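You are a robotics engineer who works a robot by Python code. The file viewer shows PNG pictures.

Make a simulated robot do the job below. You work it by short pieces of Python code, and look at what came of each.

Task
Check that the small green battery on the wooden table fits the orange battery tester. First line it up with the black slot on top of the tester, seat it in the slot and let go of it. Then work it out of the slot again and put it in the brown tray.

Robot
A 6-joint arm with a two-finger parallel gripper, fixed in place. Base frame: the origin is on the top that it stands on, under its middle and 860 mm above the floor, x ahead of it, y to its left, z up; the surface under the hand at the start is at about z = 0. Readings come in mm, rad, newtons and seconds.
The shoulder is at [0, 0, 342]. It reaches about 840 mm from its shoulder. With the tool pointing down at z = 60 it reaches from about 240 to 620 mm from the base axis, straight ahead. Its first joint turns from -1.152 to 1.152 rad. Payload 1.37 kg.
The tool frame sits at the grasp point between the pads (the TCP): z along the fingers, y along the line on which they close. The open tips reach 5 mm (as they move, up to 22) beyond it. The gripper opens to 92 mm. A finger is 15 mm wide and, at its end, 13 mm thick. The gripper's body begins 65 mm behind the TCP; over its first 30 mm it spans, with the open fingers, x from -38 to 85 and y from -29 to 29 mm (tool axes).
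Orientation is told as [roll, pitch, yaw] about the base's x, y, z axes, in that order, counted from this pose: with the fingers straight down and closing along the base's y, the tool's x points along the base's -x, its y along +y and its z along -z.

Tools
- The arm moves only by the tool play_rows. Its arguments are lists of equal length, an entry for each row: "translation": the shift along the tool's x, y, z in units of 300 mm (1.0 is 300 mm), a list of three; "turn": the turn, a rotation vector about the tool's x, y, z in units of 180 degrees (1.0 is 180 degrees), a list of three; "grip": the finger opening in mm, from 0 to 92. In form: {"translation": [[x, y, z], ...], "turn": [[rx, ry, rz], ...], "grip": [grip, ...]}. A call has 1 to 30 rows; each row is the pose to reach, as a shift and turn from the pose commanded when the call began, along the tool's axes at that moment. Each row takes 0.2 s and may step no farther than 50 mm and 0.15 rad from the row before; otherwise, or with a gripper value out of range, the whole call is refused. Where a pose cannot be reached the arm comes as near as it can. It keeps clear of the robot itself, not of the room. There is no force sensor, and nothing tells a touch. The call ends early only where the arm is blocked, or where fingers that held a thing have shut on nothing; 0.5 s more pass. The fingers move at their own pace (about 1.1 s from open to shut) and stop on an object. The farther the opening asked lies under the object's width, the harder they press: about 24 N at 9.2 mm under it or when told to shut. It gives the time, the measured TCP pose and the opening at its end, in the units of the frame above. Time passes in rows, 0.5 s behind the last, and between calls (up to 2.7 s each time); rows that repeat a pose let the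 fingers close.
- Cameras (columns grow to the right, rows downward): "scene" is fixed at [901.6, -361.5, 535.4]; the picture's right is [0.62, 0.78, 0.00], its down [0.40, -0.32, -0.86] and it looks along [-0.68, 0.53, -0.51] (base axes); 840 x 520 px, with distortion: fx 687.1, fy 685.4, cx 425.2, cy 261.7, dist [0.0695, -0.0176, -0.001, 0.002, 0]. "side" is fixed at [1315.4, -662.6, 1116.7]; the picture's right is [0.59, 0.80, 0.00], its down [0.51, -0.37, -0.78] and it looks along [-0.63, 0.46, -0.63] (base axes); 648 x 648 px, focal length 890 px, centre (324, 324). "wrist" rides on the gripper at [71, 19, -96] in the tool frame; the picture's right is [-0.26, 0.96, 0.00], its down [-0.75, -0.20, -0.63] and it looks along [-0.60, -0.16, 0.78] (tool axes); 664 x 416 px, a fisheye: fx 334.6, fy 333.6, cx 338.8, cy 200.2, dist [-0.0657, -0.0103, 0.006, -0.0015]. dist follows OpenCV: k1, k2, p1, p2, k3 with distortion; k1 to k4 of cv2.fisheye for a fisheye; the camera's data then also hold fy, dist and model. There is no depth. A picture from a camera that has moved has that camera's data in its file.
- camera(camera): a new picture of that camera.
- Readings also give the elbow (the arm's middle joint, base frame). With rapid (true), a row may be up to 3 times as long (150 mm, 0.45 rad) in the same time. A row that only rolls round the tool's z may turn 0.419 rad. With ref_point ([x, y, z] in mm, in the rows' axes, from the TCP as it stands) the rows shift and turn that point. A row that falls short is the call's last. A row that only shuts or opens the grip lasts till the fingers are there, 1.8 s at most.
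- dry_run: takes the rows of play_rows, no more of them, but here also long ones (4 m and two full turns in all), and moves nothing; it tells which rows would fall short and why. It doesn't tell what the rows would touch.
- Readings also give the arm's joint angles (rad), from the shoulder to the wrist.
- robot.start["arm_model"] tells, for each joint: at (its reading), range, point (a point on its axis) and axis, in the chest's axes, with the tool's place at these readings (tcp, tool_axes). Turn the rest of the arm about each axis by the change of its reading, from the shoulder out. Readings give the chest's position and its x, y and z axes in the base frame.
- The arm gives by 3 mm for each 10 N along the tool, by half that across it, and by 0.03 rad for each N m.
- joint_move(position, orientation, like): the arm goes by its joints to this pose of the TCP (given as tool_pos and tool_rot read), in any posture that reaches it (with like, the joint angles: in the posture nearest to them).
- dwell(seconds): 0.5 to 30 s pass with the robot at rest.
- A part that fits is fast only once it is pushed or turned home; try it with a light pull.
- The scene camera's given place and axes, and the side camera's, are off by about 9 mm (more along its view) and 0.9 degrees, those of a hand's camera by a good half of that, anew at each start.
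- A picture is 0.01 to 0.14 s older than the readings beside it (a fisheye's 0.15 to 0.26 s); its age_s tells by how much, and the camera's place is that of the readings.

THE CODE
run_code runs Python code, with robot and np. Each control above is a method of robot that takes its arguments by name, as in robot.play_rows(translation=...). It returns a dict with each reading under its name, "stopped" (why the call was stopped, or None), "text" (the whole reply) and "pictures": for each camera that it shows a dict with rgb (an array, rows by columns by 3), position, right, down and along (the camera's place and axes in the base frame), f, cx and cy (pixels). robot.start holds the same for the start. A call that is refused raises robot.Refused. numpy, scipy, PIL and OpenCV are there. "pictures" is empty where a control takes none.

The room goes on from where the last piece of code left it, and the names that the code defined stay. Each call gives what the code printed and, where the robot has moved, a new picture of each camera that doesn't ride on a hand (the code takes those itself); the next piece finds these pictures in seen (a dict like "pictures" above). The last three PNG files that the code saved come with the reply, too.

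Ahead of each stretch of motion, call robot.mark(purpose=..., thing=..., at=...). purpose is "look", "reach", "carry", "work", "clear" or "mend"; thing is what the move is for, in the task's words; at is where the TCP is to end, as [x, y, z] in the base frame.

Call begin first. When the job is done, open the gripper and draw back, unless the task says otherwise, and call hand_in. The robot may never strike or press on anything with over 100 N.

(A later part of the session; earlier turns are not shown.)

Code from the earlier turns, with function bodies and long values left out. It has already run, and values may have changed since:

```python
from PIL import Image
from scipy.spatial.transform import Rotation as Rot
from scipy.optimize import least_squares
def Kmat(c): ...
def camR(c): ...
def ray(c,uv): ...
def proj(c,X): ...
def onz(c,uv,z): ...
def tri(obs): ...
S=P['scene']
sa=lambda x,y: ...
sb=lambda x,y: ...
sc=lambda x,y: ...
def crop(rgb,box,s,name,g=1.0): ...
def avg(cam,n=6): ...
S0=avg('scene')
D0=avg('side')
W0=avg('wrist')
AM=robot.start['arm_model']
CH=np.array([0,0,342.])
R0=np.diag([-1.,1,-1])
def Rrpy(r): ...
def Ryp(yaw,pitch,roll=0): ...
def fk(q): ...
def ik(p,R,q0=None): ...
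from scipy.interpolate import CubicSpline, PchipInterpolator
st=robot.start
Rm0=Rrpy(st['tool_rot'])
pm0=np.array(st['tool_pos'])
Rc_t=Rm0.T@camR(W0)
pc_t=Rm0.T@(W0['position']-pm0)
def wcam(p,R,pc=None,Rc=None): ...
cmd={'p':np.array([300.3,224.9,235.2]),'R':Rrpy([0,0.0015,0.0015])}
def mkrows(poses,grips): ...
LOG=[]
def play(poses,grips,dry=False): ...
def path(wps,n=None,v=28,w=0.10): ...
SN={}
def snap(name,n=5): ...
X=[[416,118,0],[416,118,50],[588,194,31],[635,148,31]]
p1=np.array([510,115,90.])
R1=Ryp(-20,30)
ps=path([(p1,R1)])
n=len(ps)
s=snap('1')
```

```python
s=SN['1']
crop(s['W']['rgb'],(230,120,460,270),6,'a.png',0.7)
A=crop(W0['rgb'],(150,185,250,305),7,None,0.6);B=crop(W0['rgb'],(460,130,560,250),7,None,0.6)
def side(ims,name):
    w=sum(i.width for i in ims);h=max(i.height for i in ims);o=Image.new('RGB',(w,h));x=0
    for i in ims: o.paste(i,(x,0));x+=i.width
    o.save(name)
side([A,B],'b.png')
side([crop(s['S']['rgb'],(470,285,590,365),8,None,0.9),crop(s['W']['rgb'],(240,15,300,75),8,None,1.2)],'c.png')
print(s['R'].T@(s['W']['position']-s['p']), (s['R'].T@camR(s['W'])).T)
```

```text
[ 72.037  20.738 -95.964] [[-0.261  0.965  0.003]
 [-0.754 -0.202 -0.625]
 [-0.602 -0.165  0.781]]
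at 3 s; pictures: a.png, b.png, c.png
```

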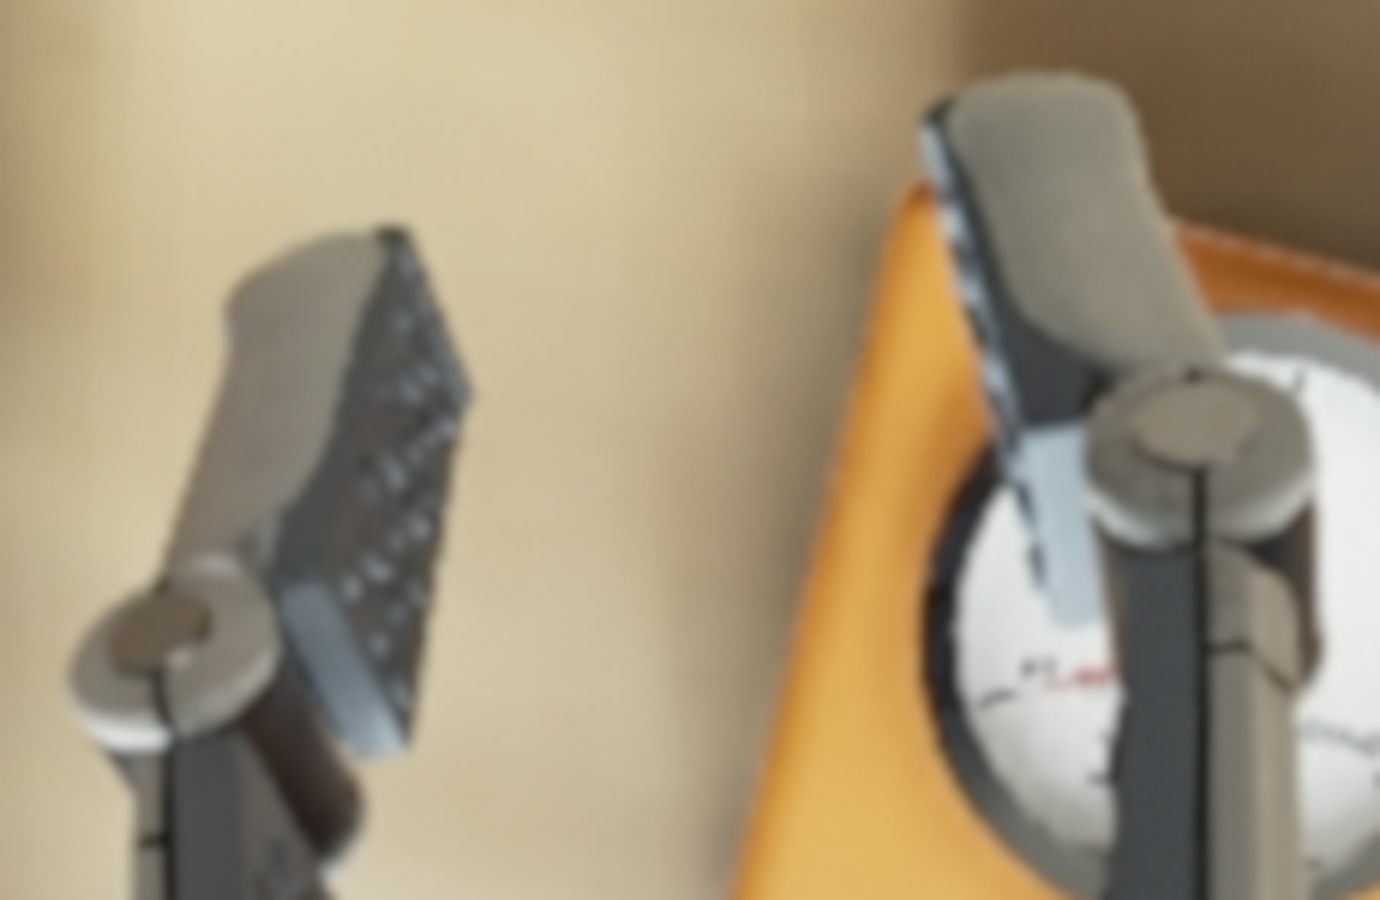

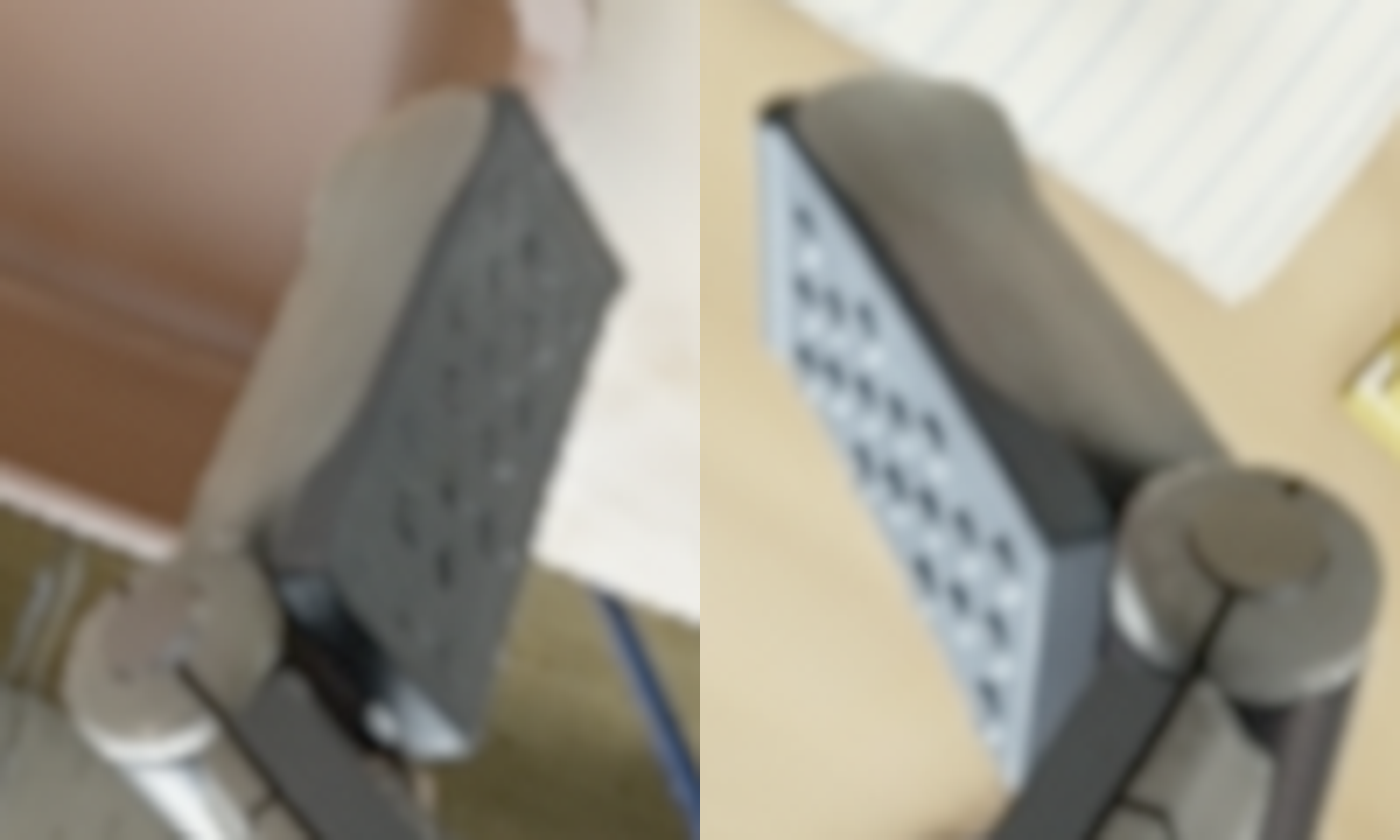

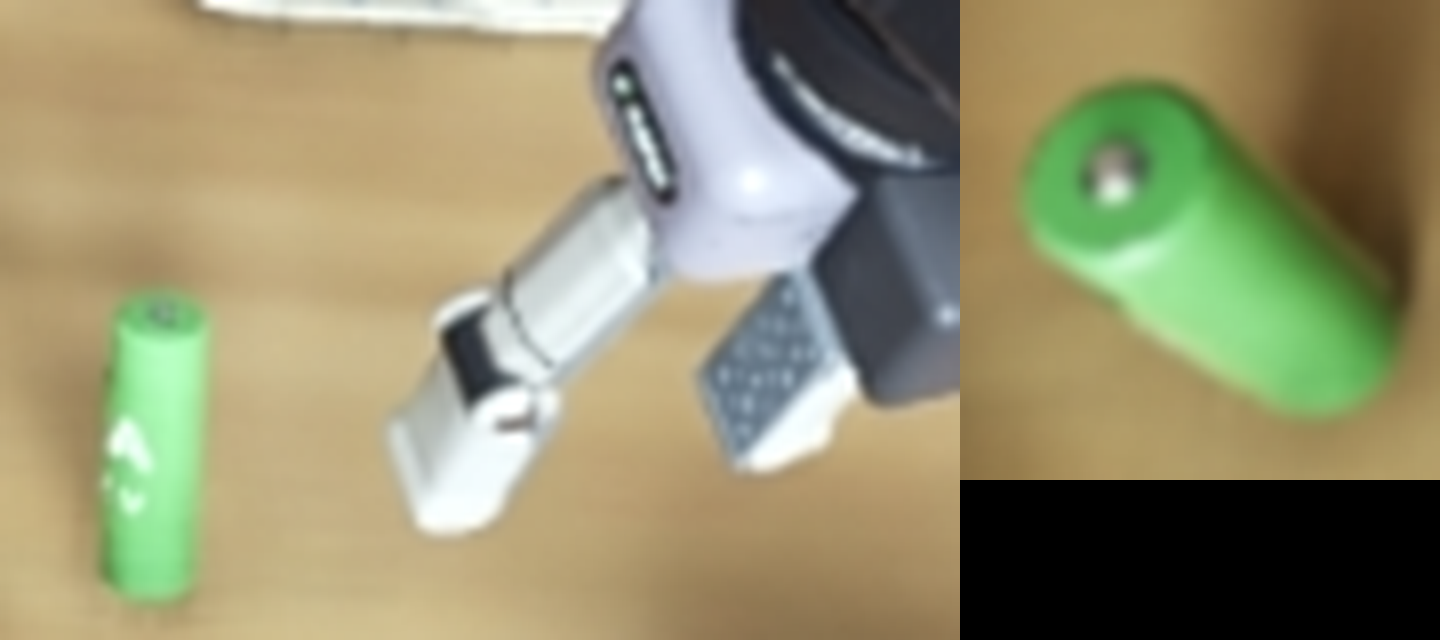

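```python
def cc(x0,y0,s): return lambda x,y:(x0+x/s-.5,y0+y/s-.5)
PAR={}  # name -> [value, prior, sigma]
def par(n,v,sg): 
    v=np.atleast_1d(np.array(v,float));PAR[n]=[v.copy(),v.copy(),np.ones_like(v)*sg]
for c in 'SD': par(c+'p',[0,0,0],8);par(c+'r',[0,0,0],0.012)
par('Wp',[0,0,0],3.5);par('Wr',[0,0,0],0.007)
pc_t=np.array([71.85,20.9,-95.8])
def addsnap(k): par('tp'+k,[0,0,0],0.3);par('tr'+k,[0,0,0],0.0015)
addsnap('0');addsnap('1')
par('tip92',5,1);par('tip34',20,3);par('hw',7.5,0.3);par('plen',30,5);par('pin',[8,10,32],5);par('goff',0,0.5)
par('bat',[416,118],20);par('batz',0,3);par('batL',50.3,2)
par('so',[590,192,17],20);par('syaw',-0.777,0.1)  # slot origin: inner face of plus block, on floor
par('pb',[5,9.5,13],5);par('ew',[60,3,10.5,13],5);par('sw',[7.7,3,8],5);par('plusmark',-14,10)
par('dial',[556,141,23],20);par('btn',[589,106,25],20)
V=lambda n:PAR[n][0]
rv=lambda v:Rot.from_rotvec(v).as_matrix()
def tool(k):
    s=SN[k]
    if 'tp'+k not in PAR: return s['p'],s['R']
    return s['p']+V('tp'+k),rv(V('tr'+k))@s['R']
def cam(c,k=None):
    if c=='W':
        p,R=tool(k);return wcam(p,R,pc_t+V('Wp'),rv(V('Wr'))@Rc_t)
    b=S0 if c=='S' else D0;o={a:v for a,v in b.items() if a!='rgb'};M=rv(V(c+'r'))@camR(b)
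    o.update(position=b['position']+V(c+'p'),right=M[:,0],down=M[:,1],along=M[:,2]);return o
def T2W(k,x): p,R=tool(k);return p+R@np.array(x,float)
def SL(u,v,z,sfx=''):
    a=V('syaw'+sfx)[0];return V('so'+sfx)+np.array([u*np.cos(a)-v*np.sin(a),u*np.sin(a)+v*np.cos(a),z])
TIP={'0':'tip92','1':'tip34'}
def pad(k,sy,sx,base): return lambda:T2W(k,[sx*V('hw')[0],sy*(SN[k]['g']/2+V('goff')[0]),V(TIP[k])[0]-base*V('plen')[0]])
def pin(k,sy,sx): return lambda:T2W(k,[sx*V('pin')[0],sy*(SN[k]['g']/2+V('pin')[1]),V(TIP[k])[0]-V('pin')[2]])
OBS=[]
def ob(name,c,k,f,uv,sg=0.5): OBS.append((name,c,k,f,np.array(uv),sg))
a=cc(230,120,6)
for f,u in [(pad('1',-1,1,0),(408,228)),(pad('1',-1,-1,0),(475,395)),(pad('1',-1,-1,1),(408,750)),(pad('1',-1,1,1),(325,585)),(pad('1',1,1,0),(920,108)),(pad('1',1,1,1),(1018,428)),(pad('1',1,-1,1),(1055,630)),(pin('1',-1,1),(160,630)),(pin('1',1,1),(1195,423))]: ob('f','W','1',f,a(*u),0.7)
a=cc(150,185,7)
for f,u in [(pad('0',-1,1,0),(515,85)),(pad('0',-1,-1,0),(628,278)),(pad('0',-1,-1,1),(472,755)),(pad('0',-1,1,1),(328,572))]: ob('f','W','0',f,a(*u),0.7)
a=cc(460,130,7)
for f,u in [(pad('0',1,1,0),(57,108)),(pad('0',1,-1,0),(60,345)),(pad('0',1,1,1),(352,548)),(pin('0',1,1),(560,537))]: ob('f','W','0',f,a(*u),0.7)
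a=cc(440,0,7)
for f,u in [(pin('0',-1,-1),(215,768)),(pin('0',1,-1),(689,643)),(pad('0',1,1,0),(573,843)),(pad('0',1,-1,0),(632,863))]: ob('f','S','0',f,a(*u))
a=cc(470,285,8)
for f,u in [(pin('1',-1,-1),(515,415)),(pad('1',1,1,0),(695,373)),(pad('1',1,-1,0),(737,468))]: ob('f','S','1',f,a(*u))
btop=lambda:np.r_[V('bat'),V('batz')+V('batL')];bbot=lambda:np.r_[V('bat'),V('batz')]
ob('btop','S','0',btop,a(163,313),0.3);ob('bbot','S','0',bbot,a(149,580),0.7)
a=cc(330,105,7)
for f,u in [(pin('0',-1,-1),(199,887)),(pin('0',1,-1),(541,746)),(pad('0',1,1,0),(465,866)),(pad('0',1,-1,0),(497,884))]: ob('f','D','0',f,a(*u))
a=cc(240,15,8);ob('btop','W','1',btop,a(152,170),0.3);ob('bbot','W','1',bbot,a(362,342),0.8)
a=cc(250,150,6);ob('btop','W','0',btop,a(119,249),0.3);ob('bbot','W','0',bbot,a(164,98),0.8)
ob('btop','D','0',btop,sb(157,110),0.4)
pm=lambda:SL(V('plusmark')[0],0,0)
pbt=lambda i,j:(lambda:SL(-i*V('pb')[0],j*V('pb')[1],V('pb')[2]))
ewt=lambda i,j,h=1:(lambda:SL(V('ew')[0]+i*V('ew')[1],j*V('ew')[2],h*V('ew')[3]))
ob('plus','W','0',pm,a(736,652),0.4);ob('pbc','W','0',pbt(.5,0),a(712,706),0.4)
ob('dial','W','0',lambda:V('dial'),a(459,632));ob('dial','S','0',lambda:V('dial'),sa(660,462));ob('dial','D','0',lambda:V('dial'),sb(641,487))
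a=cc(440,170,7);ob('plus','W','1',pm,a(661,245),0.3)
for f,u in [(pbt(1,-1),(588,330)),(pbt(1,1),(782,380)),(pbt(0,1),(762,447)),(pbt(0,-1),(570,400)),(ewt(0,-1),(330,1035)),(ewt(1,-1),(322,1063)),(ewt(1,1),(512,1088)),(ewt(0,1),(522,1060)),(ewt(1,-1,0),(295,1015))]: ob('slot','W','1',f,a(*u),0.6)
ob('sw','W','1',lambda:SL(V('ew')[0],-V('sw')[0]-V('sw')[1]/2,V('sw')[2]),a(340,1005),0.6)
a=cc(620,370,14)
for f,u in [(pbt(1,-1),(252,143)),(pbt(1,1),(532,165)),(pbt(0,-1),(255,192)),(pbt(0,1),(542,214)),(ewt(1,-1),(383,775)),(ewt(1,1),(697,805)),(ewt(1,-1,0),(368,878)),(ewt(1,1,0),(672,908)),(lambda:SL(0,0,0),(378,306))]: ob('slot','S','0',f,a(*u),0.5)
for f,u in [(pbt(0,0),(928,447)),(ewt(1,0),(921,664)),(ewt(1,0,0),(917,699))]: ob('slot','D','0',f,sb(*u),0.5)
EXTRA=[]
def solve(show=True,only=None):
    names=list(PAR);sz=[len(PAR[n][0]) for n in names];ix=np.r_[0,np.cumsum(sz)]
    pr=np.concatenate([PAR[n][1] for n in names]);sg=np.concatenate([PAR[n][2] for n in names])
    def setx(x):
        y=pr+x*sg
        for i,n in enumerate(names): PAR[n][0]=y[ix[i]:ix[i+1]]
    def f(x):
        setx(x);C={};r=[x]
        for n,c,k,g,uv,s_ in OBS:
            key=(c,k if c=='W' else None)
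            if key not in C: C[key]=cam(c,k)
            r.append((proj(C[key],g())[0]-uv)/s_)
        for e in EXTRA: r.append(np.atleast_1d(e()))
        return np.concatenate(r)
    x0=(np.concatenate([PAR[n][0] for n in names])-pr)/sg
    so=least_squares(f,x0,loss='soft_l1',f_scale=2,max_nfev=25);setx(so.x)
    sd=np.sqrt(np.diag(np.linalg.inv(so.jac.T@so.jac)))*sg
    print('cost',so.cost,len(so.fun)-len(x0))
    if show:
        for i,n in enumerate(names):
            if (only is None and n[:2] not in('tp','tr')) or (only and n in only): print(n,PAR[n][0],'+-',sd[ix[i]:ix[i+1]])
        for n,c,k,g,uv,s_ in OBS:
            e=proj(cam(c,k),g())[0]-uv
            if np.abs(e).max()>2*s_: print('res',n,c,k,uv,e)
solve()
side([crop(s['W']['rgb'],(475,285,530,335),14,None,0.6),crop(S0['rgb'],(638,405,675,440),18,None,0.6)],'a.png')
side([crop(D0['rgb'],(450,408,482,452),18,None,0.6),crop(W0['rgb'],(332,250,390,300),14,None,0.6)],'b.png')
```

```text
cost 59.833480231777116 126
Sp [-6.356  7.754 -5.24 ] +- [3.032 2.821 3.447]
Sr [-0.003 -0.003  0.007] +- [0.004 0.004 0.003]
Dp [-0.829  0.597 -3.824] +- [5.918 5.866 6.528]
Dr [ 0.002  0.002 -0.009] +- [0.004 0.004 0.003]
Wp [-1.428 -4.585  2.557] +- [0.397 0.286 0.987]
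Wr [ 0.    -0.003 -0.008] +- [0.002 0.003 0.002]
tip92 [4.535] +- [0.853]
tip34 [21.488] +- [0.862]
hw [7.26] +- [0.104]
plen [35.366] +- [0.277]
pin [ 8.758 10.12  39.225] +- [0.376 0.219 0.453]
goff [1.284] +- [0.16]
bat [418.013 114.429] +- [0.546 0.404]
batz [-2.395] +- [1.096]
batL [50.135] +- [0.765]
so [589.342 187.686  23.364] +- [0.688 0.539 1.041]
syaw [-0.782] +- [0.004]
pb [ 5.86  10.588 10.368] +- [0.318 0.18  0.362]
ew [59.952  2.967 10.608  9.946] +- [0.43  0.385 0.168 0.431]
sw [6.62  2.463 3.344] +- [2.305 4.495 1.161]
plusmark [-13.401] +- [0.296]
dial [555.26  137.901  25.088] +- [0.813 0.729 1.138]
btn [589. 106.  25.] +- [20. 20. 20.]
res f W 1 [297.5 157.5] [-1.766 -0.485]
res f W 1 [308.667 185.333] [-1.931 -0.43 ]
res f W 1 [297.5 244.5] [1.893 0.683]
res f W 1 [283.667 217.   ] [ 0.771 -2.134]
res f W 1 [382.833 137.5  ] [ 2.154 -0.709]
res f W 0 [216.929 292.357] [1.465 0.179]
res f W 0 [468.071 178.786] [ 2.068 -2.191]
res f W 0 [509.786 207.786] [-2.992  0.726]
at 3 s; pictures: a.png, b.png
```

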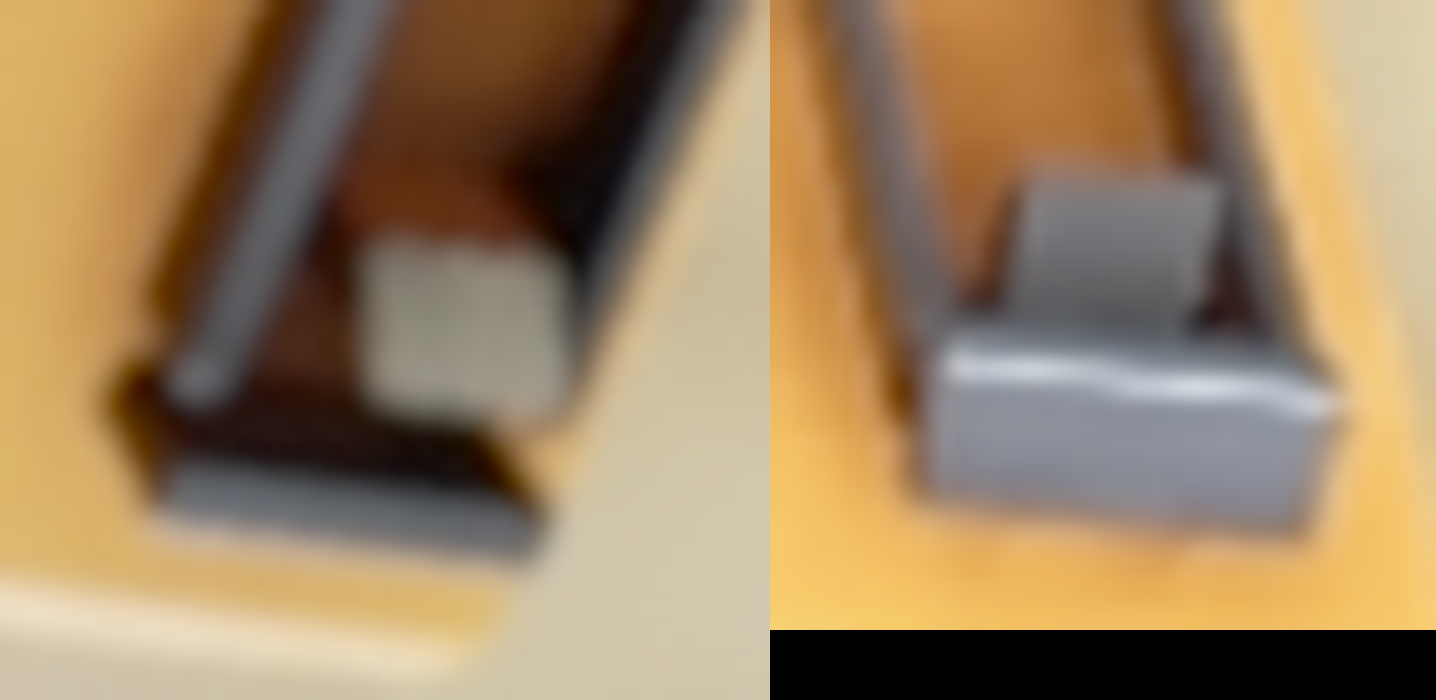

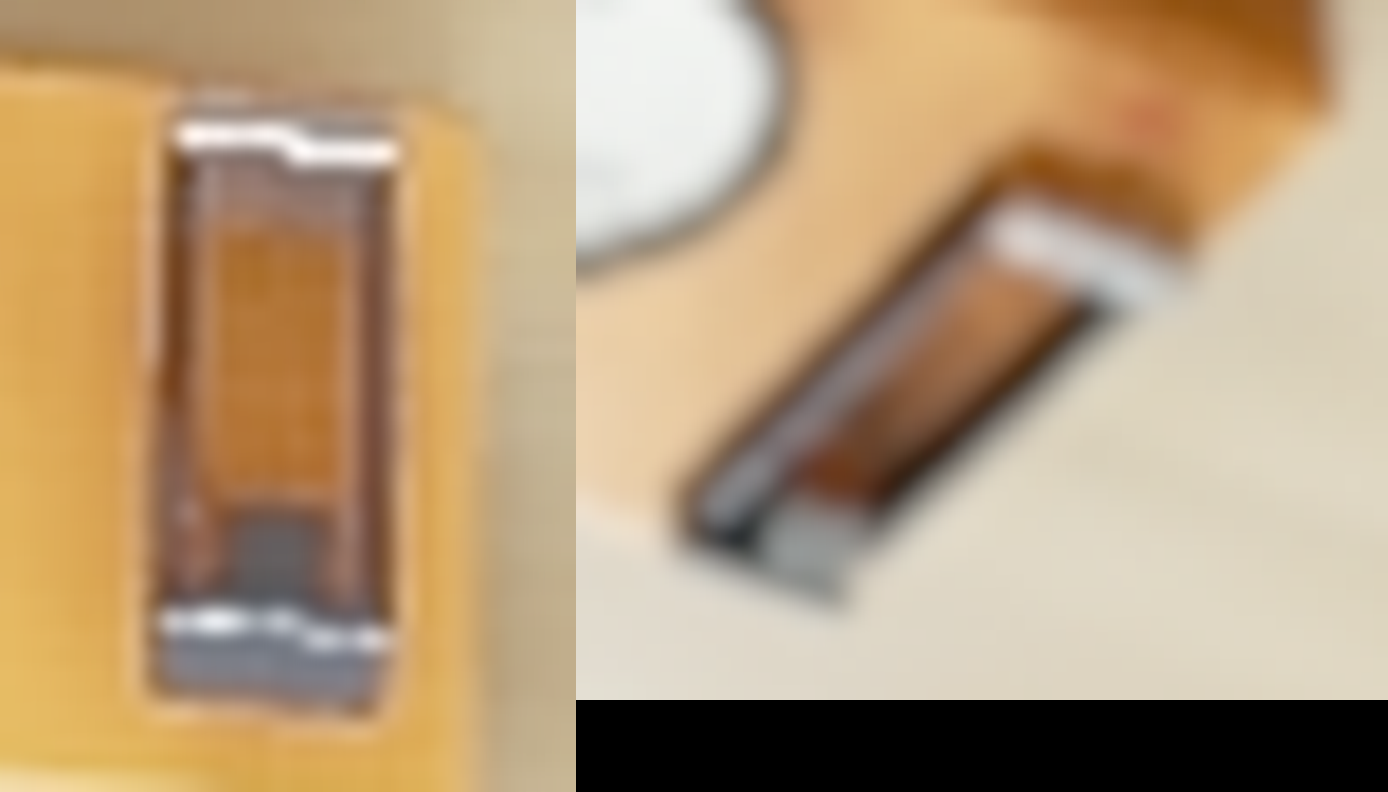

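```python
def toSL(X,sfx=''):
    a=V('syaw'+sfx)[0];d=np.array(X)-V('so'+sfx);return np.array([d[0]*np.cos(a)+d[1]*np.sin(a),-d[0]*np.sin(a)+d[1]*np.cos(a),d[2]])
def onSL(c,uv,ax,val):
    o,d=ray(c,uv);o2=toSL(o);d2=toSL(o+d)-o2;return o2+d2*(val-o2[ax])/d2[ax]
w1=cc(475,285,14);s1=cc(638,405,18);d1=cc(450,408,18);w0=cc(332,250,14)
CW1=cam('W','1');CW0=cam('W','0');CS=cam('S');CD=cam('D')
for o in ([(CW1,w1(375,412)),(CS,s1(258,172))],[(CW1,w1(565,428)),(CS,s1(452,180))],[(CW1,w1(565,428)),(CS,s1(452,180)),(CW0,w0(272,606))],[(CW1,w1(355,240)),(CS,s1(235,320))],[(CW1,w1(555,245)),(CW0,w0(290,512))]):
    X_,e=tri(o);print(toSL(X_),e)
print('v=-5.5',onSL(CW1,w1(355,240),1,-5.5),onSL(CW1,w1(375,412),1,-5.5),onSL(CS,s1(258,172),1,-5.5),onSL(CS,s1(235,320),1,-5.5))
print('v=5.5',onSL(CW1,w1(555,245),1,5.5),onSL(CW1,w1(565,428),1,5.5),onSL(CS,s1(452,180),1,5.5),onSL(CS,s1(418,335),1,5.5))
from PIL import ImageDraw
def box(u0,u1,v0,v1,z0,z1,F=SL):
    c=[[F(u,v,z) for u,v in((u0,v0),(u1,v0),(u1,v1),(u0,v1),(u0,v0))] for z in(z0,z1)]
    return c+[[c[0][i],c[1][i]] for i in range(4)]
def overlay(rgb,c,bx,s,groups,g=0.6):
    im=crop(rgb,bx,s,None,g);d=ImageDraw.Draw(im)
    for col,lines in groups:
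        for L in lines:
            L=np.array(L);L=np.concatenate([np.linspace(L[i],L[i+1],6) for i in range(len(L)-1)])
            q=(proj(c,L)+.5-bx[:2])*s;d.line([tuple(x) for x in q],fill=col,width=1)
    return im
def slotlines(hs=5,pl=(47,49,3,14)):
    pb=V('pb');ew=V('ew')
    return [('red',box(-pb[0],0,-pb[1],pb[1],0,pb[2])+box(ew[0],ew[0]+ew[1],-ew[2],ew[2],0,ew[3])),('cyan',box(0,57,-10.6,-7.6,0,hs)+box(0,57,7.6,10.6,0,hs)),('blue',box(pl[0],pl[1],-5.5,5.5,pl[2],pl[3]))]
side([overlay(s['W']['rgb'],CW1,(475,205,560,330),9,slotlines()),overlay(S0['rgb'],CS,(630,375,675,440),16,slotlines())],'a.png')
```

```text
[53.15  -5.333 16.188] [0.159 0.159]
[52.701  4.937 16.4  ] [0.009 0.009]
[52.739  5.177 16.722] [0.377 0.369 0.725]
[50.715 -3.584  3.179] [0.787 0.787]
[47.529  5.143  8.077] [0.111 0.111]
v=-5.5 [48.571 -5.5    8.323] [52.874 -5.5   16.797] [53.261 -5.5   16.198] [54.871 -5.5    6.569]
v=5.5 [47.69   5.5    7.699] [53.112  5.5   15.528] [50.904  5.5   14.78 ] [51.116  5.5    3.254]
at 3 s; pictures: a.png
```

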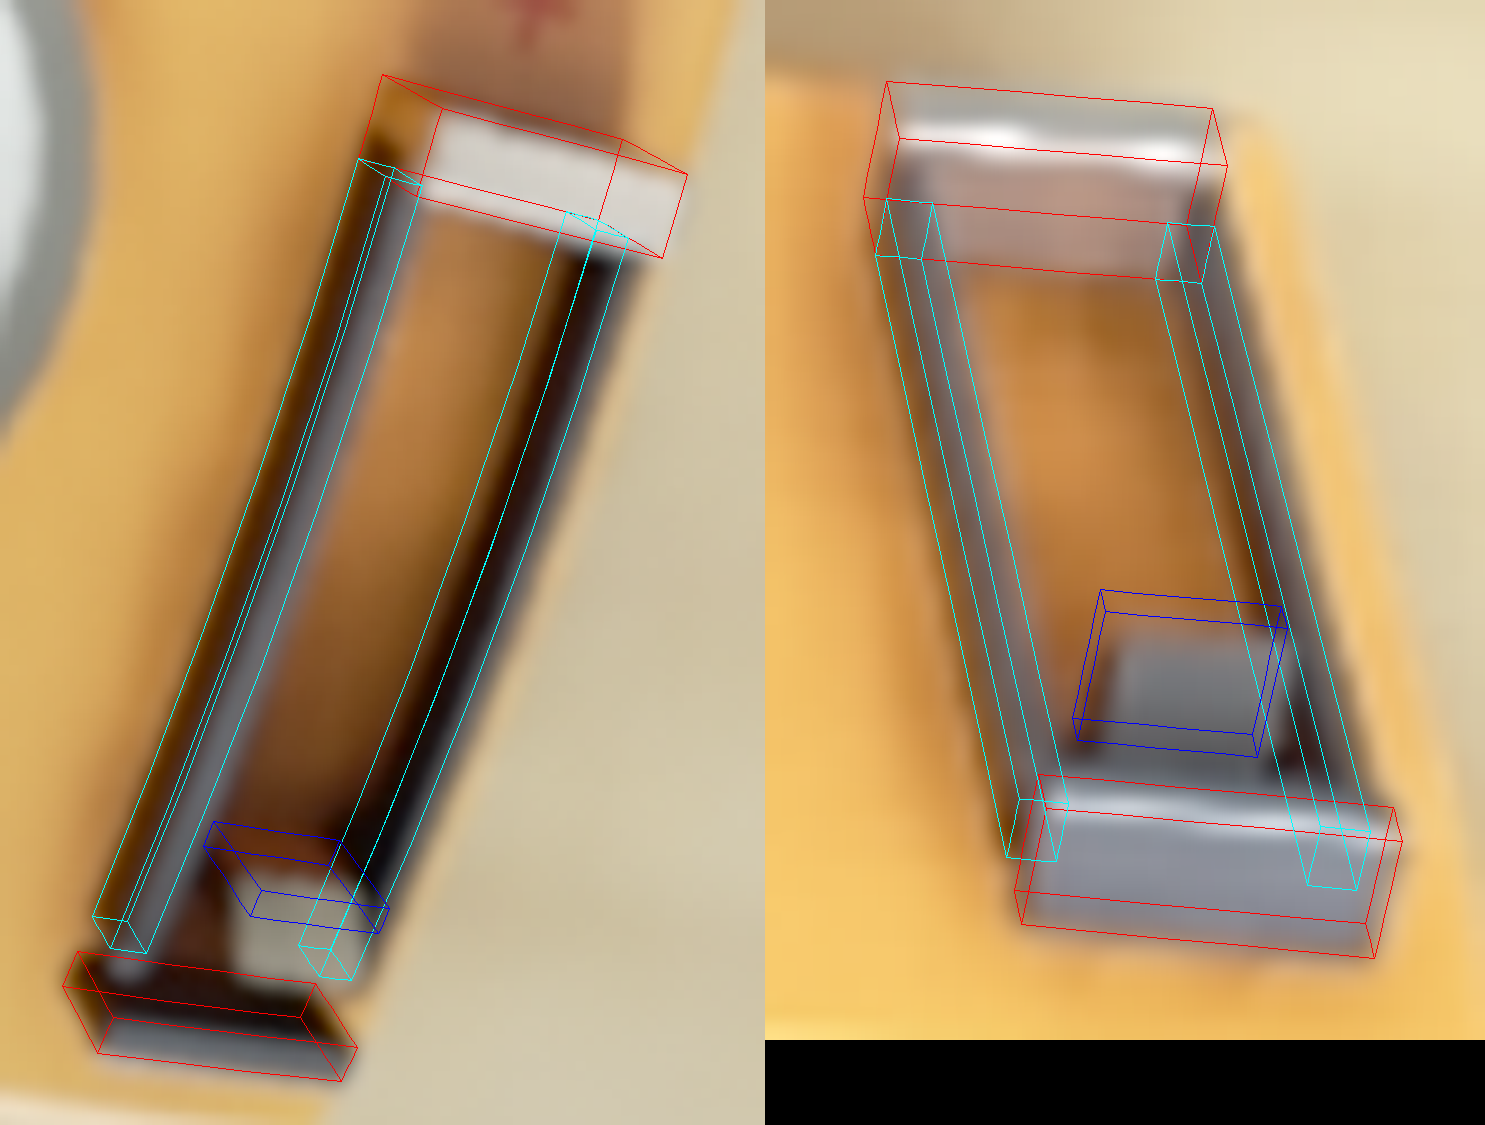

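```python
from scipy.ndimage import map_coordinates
def samp(rgb,q): return np.stack([map_coordinates(rgb[...,i].astype(float),[q[:,1],q[:,0]],order=1) for i in range(3)],-1)
for nm,c,rgb in(('W1',CW1,SN['1']['W']['rgb']),):
    o=toSL(c['position']);print(nm,o)
    for v in np.arange(-13,18,0.5):
        print(v,samp(rgb,proj(c,[SL(u,v,0) for u in np.linspace(12,34,30)])).mean(0).round().astype(int),end='; ')
print()
# tray rim outer edge: find z at which scene and wrist agree
for z in (25,30,35,40):
    f=lambda X:(toSL(X)-toSL(bbot()))[:2]
    print(z,[f(onz(CS,u,z)) for u in[(459,350),(461.5,430)]],[f(onz(CW1,sc(*u),z)) for u in[(402,160),(388,380),(398,640)]])
```

```text
W1 [ -25.529 -100.494  182.642]
-13.0 [147  81  25]; -12.5 [142  78  25]; -12.0 [133  73  25]; -11.5 [118  64  21]; -11.0 [96 49 14]; -10.5 [72 33  6]; -10.0 [51 19  1]; -9.5 [39 13  0]; -9.0 [34 12  2]; -8.5 [32 13  6]; -8.0 [32 16 11]; -7.5 [35 23 21]; -7.0 [40 33 33]; -6.5 [48 44 45]; -6.0 [56 52 53]; -5.5 [64 56 57]; -5.0 [73 59 55]; -4.5 [86 62 52]; -4.0 [100  65  47]; -3.5 [112  67  40]; -3.0 [120  68  34]; -2.5 [125  68  29]; -2.0 [127  67  25]; -1.5 [128  67  24]; -1.0 [127  66  23]; -0.5 [127  66  22]; 0.0 [126  65  22]; 0.5 [125  65  22]; 1.0 [123  64  21]; 1.5 [122  63  20]; 2.0 [120  61  20]; 2.5 [117  60  18]; 3.0 [114  58  17]; 3.5 [111  56  16]; 4.0 [108  54  15]; 4.5 [103  51  13]; 5.0 [98 48 11]; 5.5 [93 45 10]; 6.0 [88 42  8]; 6.5 [83 39  7]; 7.0 [77 36  7]; 7.5 [70 33  7]; 8.0 [60 27  6]; 8.5 [48 20  4]; 9.0 [35 12  1]; 9.5 [24  6  0]; 10.0 [17  3  0]; 10.5 [14  3  0]; 11.0 [13  3  1]; 11.5 [13  4  2]; 12.0 [14  6  5]; 12.5 [18 11 11]; 13.0 [25 21 21]; 13.5 [36 32 32]; 14.0 [49 43 41]; 14.5 [64 55 48]; 15.0 [84 69 55]; 15.5 [109  87  63]; 16.0 [136 107  74]; 16.5 [159 127  85];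 17.0 [175 141  94]; 17.5 [182 149 100]; 
25 [array([ 25.622, -34.136]), array([155.164, -21.469])] [array([ 24.923, -43.519]), array([ 94.643, -34.736]), array([190.753, -25.392])]
30 [array([ 31.985, -33.754]), array([160.245, -21.212])] [array([ 25.459, -40.321]), array([ 93.253, -31.781]), array([186.708, -22.695])]
35 [array([ 38.348, -33.372]), array([165.326, -20.956])] [array([ 25.995, -37.123]), array([ 91.863, -28.825]), array([182.664, -19.998])]
40 [array([ 44.712, -32.99 ]), array([170.407, -20.699])] [array([ 26.531, -33.925]), array([ 90.473, -25.87 ]), array([178.619, -17.3  ])]
at 3 s; pictures: none, as the robot has not moved
```

```python
YG=-31;AL=67
Rg=Ryp(YG,AL);ug=np.array([np.cos(np.radians(YG)),np.sin(np.radians(YG)),0])
def grasp_p(): return bbot()+[0,0,32]-4*ug-Rg@np.array([7.4,0,22])
pg=grasp_p();ppre=pg-26*Rg[:,2]
print(pg,ppre,ik(pg,Rg),ik(ppre,Rg))
ps=path([(ppre,Rg)]);n=len(ps)
for p,R in ps: print(p,(p+R@[-7.5,0,22]),(p+R@[-38,0,-65]),ik(p,R)[0][[3,5]])
play(ps,30,dry=True)
robot.mark(purpose='reach',thing='small green battery',at=pg.round(1).tolist())
play(ps,30)
s=snap('2')
crop(s['W']['rgb'],(230,90,460,270),6,'a.png',0.7)
crop(s['S']['rgb'],(465,290,595,390),9,'b.png',0.9)
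```

```text
[434.421 104.57   31.39 ] [454.936  92.244  41.549] (array([-0.021,  1.709,  0.   ,  0.551,  0.552,  1.931,  0.456]), np.float64(1.1184393836635424e-13)) (array([0.001, 1.838, 0.   , 0.193, 0.595, 2.122, 0.577]), np.float64(4.124337991351204))
[507.071 113.789  87.422] [502.149 115.712  64.788] [569.432  90.272 122.451] [0.793 1.485]
[502.423 111.869  83.333] [496.429 114.405  61.02 ] [566.038  86.586 114.684] [0.757 1.538]
[496.487 109.416  78.11 ] [489.163 112.747  56.304] [561.397  81.98  104.624] [0.708 1.606]
[489.692 106.608  72.131] [480.909 110.861  51.036] [555.654  76.862  92.946] [0.646 1.686]
[482.468 103.622  65.774] [472.217 108.861  45.582] [549.036  71.617  80.382] [0.573 1.773]
[475.243 100.636  59.417] [463.625 106.86   40.273] [541.886  66.593  67.714] [0.486 1.865]
[468.448  97.828  53.439] [455.643 104.971  35.404] [534.675  62.083  55.747] [0.374 1.964]
[462.513  95.375  48.215] [448.756 103.309  31.243] [527.992  58.324  45.286] [0.193 2.087]
[457.865  93.454  44.126] [443.423 101.997  28.042] [522.513  55.502  37.108] [0.193 2.108]
[454.936  92.244  41.549] [440.089 101.165  26.049] [518.949  53.781  31.967] [0.193 2.122]
would fall short: row 9, 10 (row 9: joint 5 at its end (1 is at the shoulder); short by 6.0 mm and 0.052 rad; no clear posture reaches the last pose from here; it does with the tool turned by [0.175, -0.105, -0.489] rad about the base axes)
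stopped None t 5.5 pos [461.5, 93.3, 51.1] cmd [454.936  92.244  41.549] rot [  0.917  61.765 -28.705] rot err [-2.262 -4.738  1.466] w 30.1 q [-0.014, 1.742, 0.0, 0.337, 0.522, 2.021, 0.508]
at 6 s; pictures: scene, side, a.png, b.png
```

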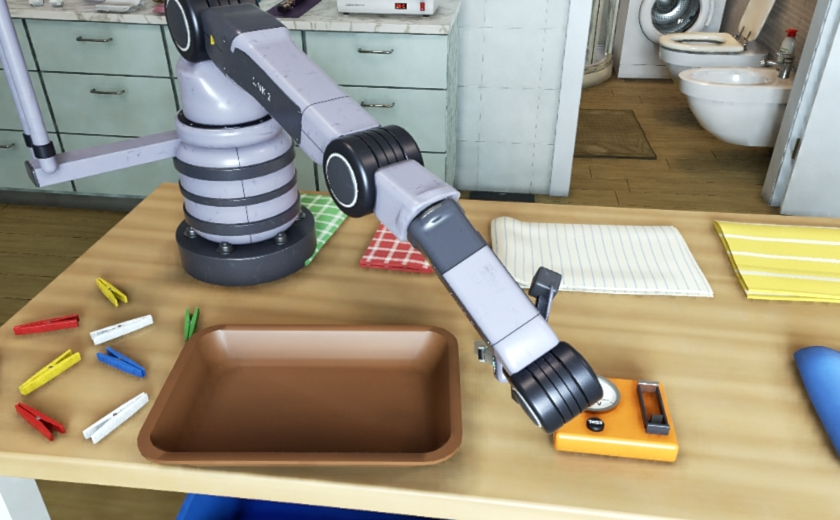

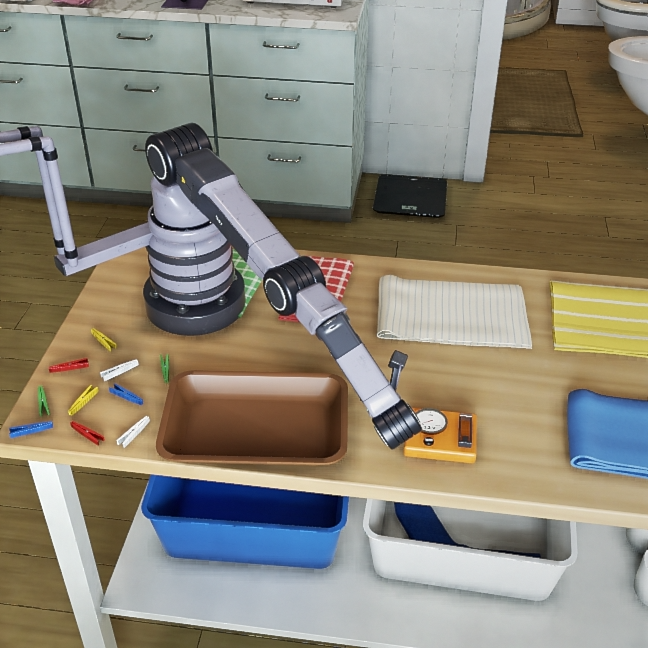

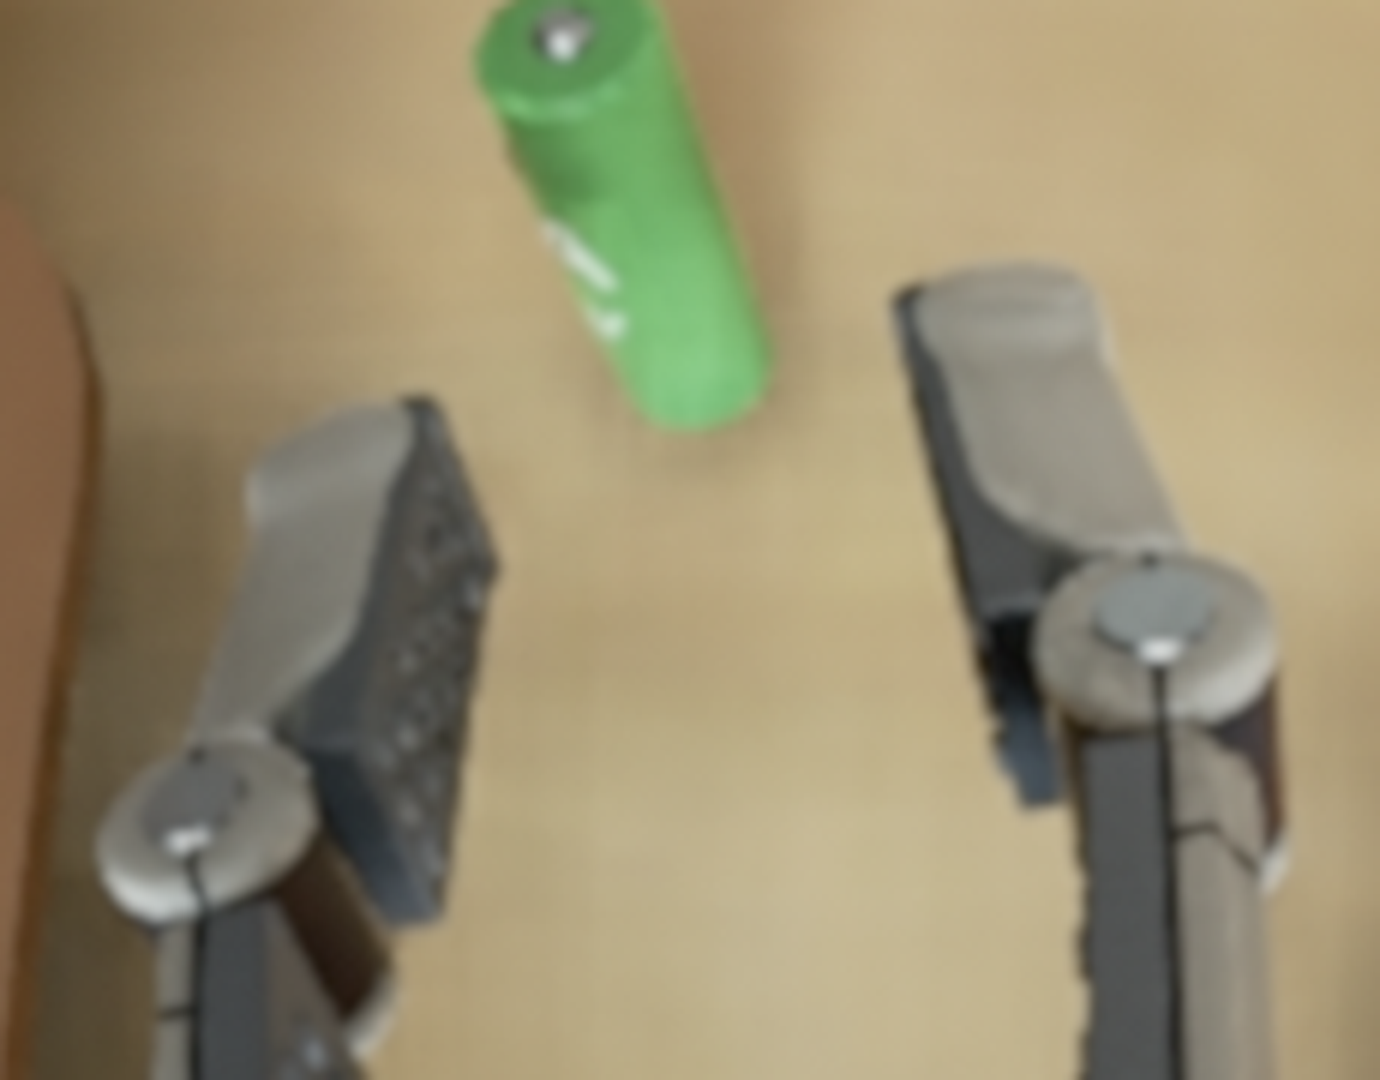

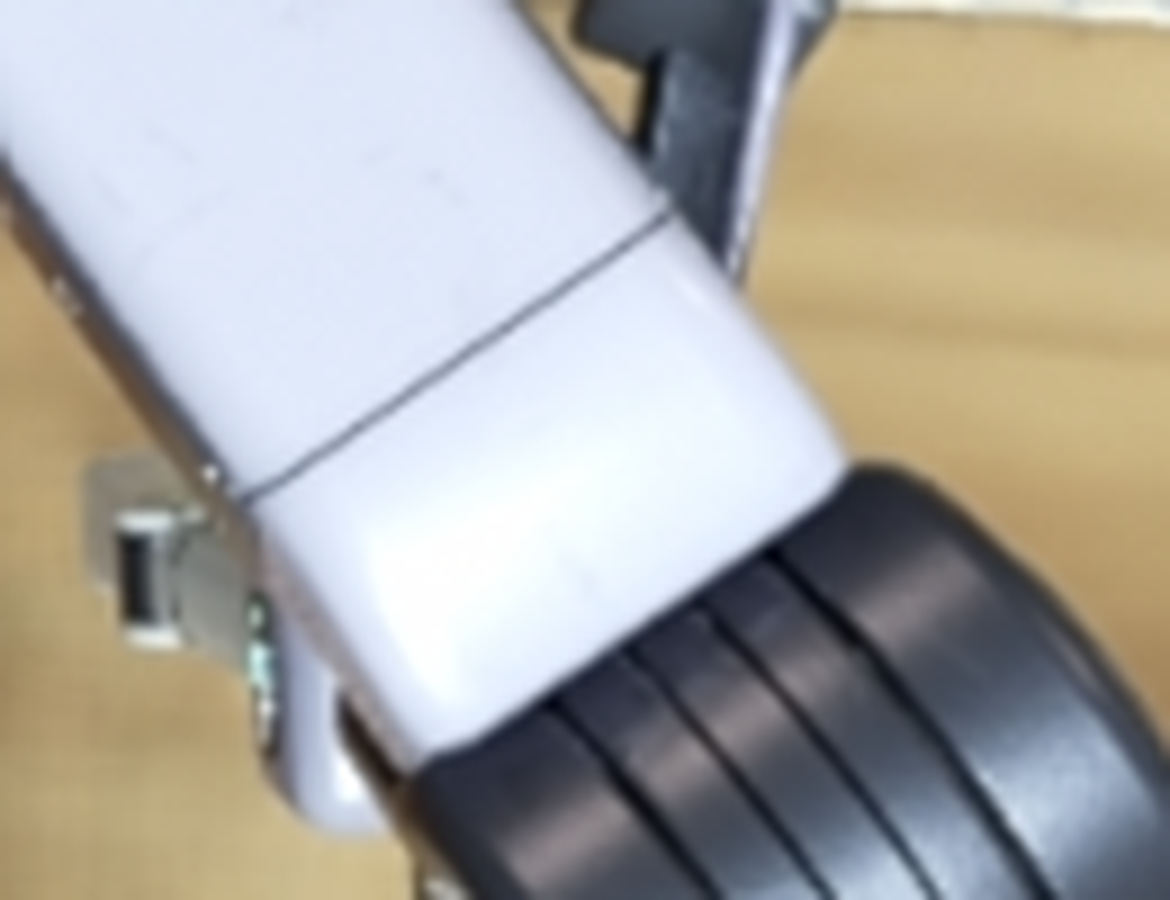

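```python
print(cmd['r']['text'])
print(robot.dry_run(translation=[[0,0,0]],turn=[[0,0,0]],grip=[30])['text'])
print(robot.dry_run(translation=[[0,0,-0.03]],turn=[[0,0,0]],grip=[30]))
addsnap('2');TIP['2']='tip30';par('tip30',21.7,3)
EXTRA.append(lambda:(V('tip30')-V('tip34')-0.4)/0.2)
a=cc(230,90,6)
for f,u in [(pad('2',-1,1,0),(432,398)),(pad('2',-1,-1,0),(500,567)),(pad('2',-1,-1,1),(440,918)),(pad('2',-1,1,1),(355,745)),(pad('2',1,1,0),(892,296)),(pad('2',1,1,1),(982,618)),(pad('2',1,-1,1),(1025,806)),(pin('2',-1,1),(194,806)),(pin('2',1,1),(1155,611))]: ob('f','W','2',f,a(*u),0.7)
ob('btop','W','2',btop,a(562,30),0.5)
par('batr',7.15,0.2)
def sil(c,k,uv,A,B):
    def f():
        o,d=ray(cam(c,k),uv);a_=A();ax=B()-a_;n=np.cross(d,ax);n/=np.linalg.norm(n)
        return (abs(n@(a_-o))-V('batr')[0])/0.25
    return f
for u in [(505,150),(620,375),(690,105),(762,320)]: EXTRA.append(sil('W','2',a(*u),btop,bbot))
ob('bbot','W','2',bbot,a(697,363),1.0)
for i,o in enumerate(OBS):
    if o[0]=='f' and o[1]=='W': OBS[i]=o[:5]+(1.3,)
solve()
```

```text
time_s: 5.5
tool_pos: [461.5, 93.3, 51.1]
tool_rot: [0.016, 1.078, -0.501]
gripper_width: 30.1
joint angles: [-0.014, 1.742, 0.0, 0.337, 0.522, 2.021, 0.508]
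elbow: [348.7, 4.4, 247.9]
out of reach, approached as far as the arm can: row 9 (row 9: joint 5 at its end (1 is at the shoulder); short by 5.0 mm and 0.052 rad)
joints allow a turn about the tool's z of: [2.443, -3.491]
chest position: [-0.3, 0.1, 341.9]
chest axes: [[1.0, 0.0, 0.0], [0.0, 1.0, 0.0], [0.0, 0.0, 1.0]]
every row is in reach
{'stopped': None, 'text': 'would fall short: row 1 (row 1: joint 5 at its end (1 is at the shoulder); short by 7.0 mm and 0.0 rad; no clear posture reaches the last pose from here; it does with the tool turned by [0.209, -0.122, -0.454] rad about the base axes)', 'would fall short': 'row 1 (row 1: joint 5 at its end (1 is at the shoulder); short by 7.0 mm and 0.0 rad; no clear posture reaches the last pose from here; it does with the tool turned by [0.209, -0.122, -0.454] rad about the base axes)', 'pictures': {}}
cost 48.44923974855166 153
Sp [-5.714  7.286 -3.286] +- [3.196 2.936 3.505]
Sr [-0.003 -0.003  0.007] +- [0.004 0.004 0.003]
Dp [ 0.208 -0.54  -2.174] +- [5.987 5.917 6.485]
Dr [ 0.002  0.003 -0.009] +- [0.004 0.004 0.003]
Wp [-0.983 -4.278  0.479] +- [0.44  0.28  0.921]
Wr [ 0.002 -0.005 -0.006] +- [0.002 0.003 0.002]
tip92 [2.637] +- [0.797]
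tip34 [19.625] +- [0.793]
hw [7.223] +- [0.128]
plen [35.475] +- [0.358]
pin [ 8.698 10.202 39.485] +- [0.422 0.243 0.501]
goff [1.405] +- [0.169]
bat [418.301 113.999] +- [0.604 0.394]
batz [-0.111] +- [0.852]
batL [50.044] +- [0.662]
so [589.839 187.053  25.707] +- [0.825 0.516 0.871]
syaw [-0.782] +- [0.004]
pb [ 5.863 10.578 10.35 ] +- [0.318 0.179 0.362]
ew [59.976  2.982 10.6    9.96 ] +- [0.433 0.386 0.168 0.431]
sw [6.625 2.465 3.394] +- [2.305 4.495 1.155]
plusmark [-13.378] +- [0.296]
dial [555.797 137.229  27.472] +- [0.917 0.707 0.971]
btn [589. 106.  25.] +- [20. 20. 20.]
tip30 [19.978] +- [0.798]
batr [7.137] +- [0.116]
res f W 0 [509.786 207.786] [-3.308  0.911]
at 6 s; pictures: scene, side
```

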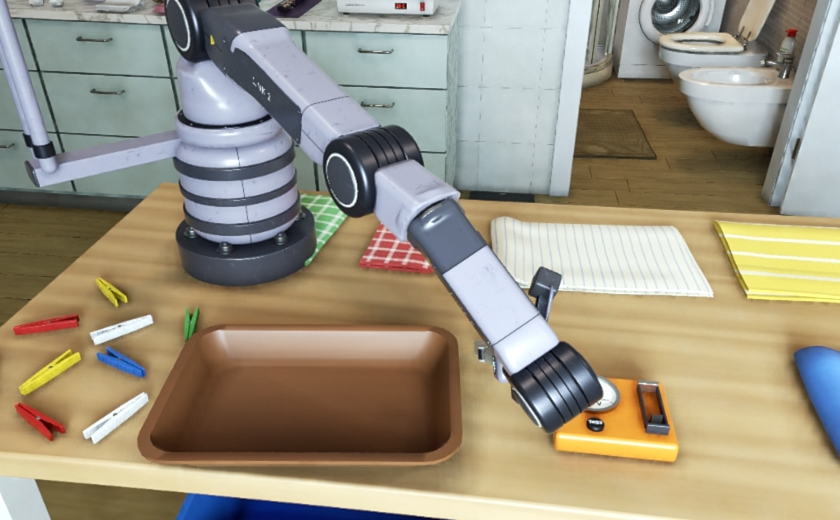

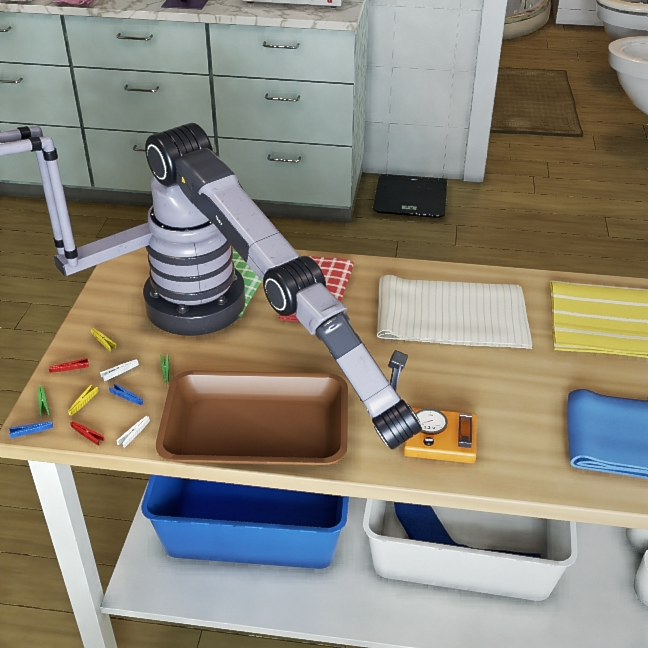

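```python
cmd['p'],cmd['R']=[x.copy() for x in tool('2')]
_play=play
def play(poses,grips):
    if np.isscalar(grips): grips=[grips]*len(poses)
    t=robot.dry_run(**mkrows(poses,grips))['text']
    if 'every row is in reach' not in t: raise RuntimeError(t)
    r=_play(poses,grips)
    if 'out of reach' in r['text']: print(r['text'])
    return r
YG=-32;AL=67
Rg=Ryp(YG,AL);ug=np.array([np.cos(np.radians(YG)),np.sin(np.radians(YG)),0])
def grasp_p(): return bbot()+[0,0,31]-3.8*ug-Rg@np.array([7.3,0,V('tip30')[0]+0.6])
pg=grasp_p()
ps=path([(pg,Rg)],n=6)
for p,R in ps: print(p,(p+R@[-7.5,0,21]),(p+R@[-38,0,-65]),ik(p,R)[0][[3,5]])
play(ps,[30,30,30,26,26,26])
s=snap('3')
def cyl(A,B,r,n=16):
    A=np.array(A);B=np.array(B);ax=(B-A)/np.linalg.norm(B-A);e1=np.cross(ax,[0.3,1,0.1]);e1/=np.linalg.norm(e1);e2=np.cross(ax,e1)
    ring=lambda C:[C+r*(np.cos(t)*e1+np.sin(t)*e2) for t in np.linspace(0,2*np.pi,n+1)]
    return [ring(A),ring(B),[A,B]]
overlay(s['W']['rgb'],cam('W','3'),(230,90,460,270),6,[('red',cyl(bbot(),btop()-[0,0,1.2],7.14))],0.7).save('a.png')
p,R=tool('3');print(R.T@(btop()-p),R.T@(bbot()-p))
```

```text
[458.866  94.559  48.86 ] [445.812 102.168  32.46 ] [524.151  57.209  45.422] [0.362 2.01 ]
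[453.805  96.54   45.53 ] [440.569 104.366  29.38 ] [518.743  58.722  40.858] [0.43  1.978]
[447.721  98.921  41.527] [434.274 107.008  25.683] [512.213  60.555  35.375] [0.491 1.951]
[441.637 101.302  37.524] [427.987 109.649  21.992] [505.652  62.406  29.896] [0.541 1.929]
[436.576 103.283  34.194] [422.763 111.846  18.925] [500.17   63.958  25.34 ] [0.576 1.913]
[433.561 104.464  32.209] [419.653 113.154  17.1  ] [496.893  64.889  22.628] [0.596 1.905]
stopped None t 7.1 pos [432.8, 106.7, 29.9] cmd [433.561 104.464  32.209] rot [  0.344  66.864 -31.685] rot err [ 0.043 -0.186 -0.001] w 25.9 q [-0.021, 1.691, 0.0, 0.599, 0.564, 1.895, 0.45]
[24.775 -1.446  6.992] [-21.244  -1.564  26.654]
at 7 s; pictures: scene, side, a.png
```

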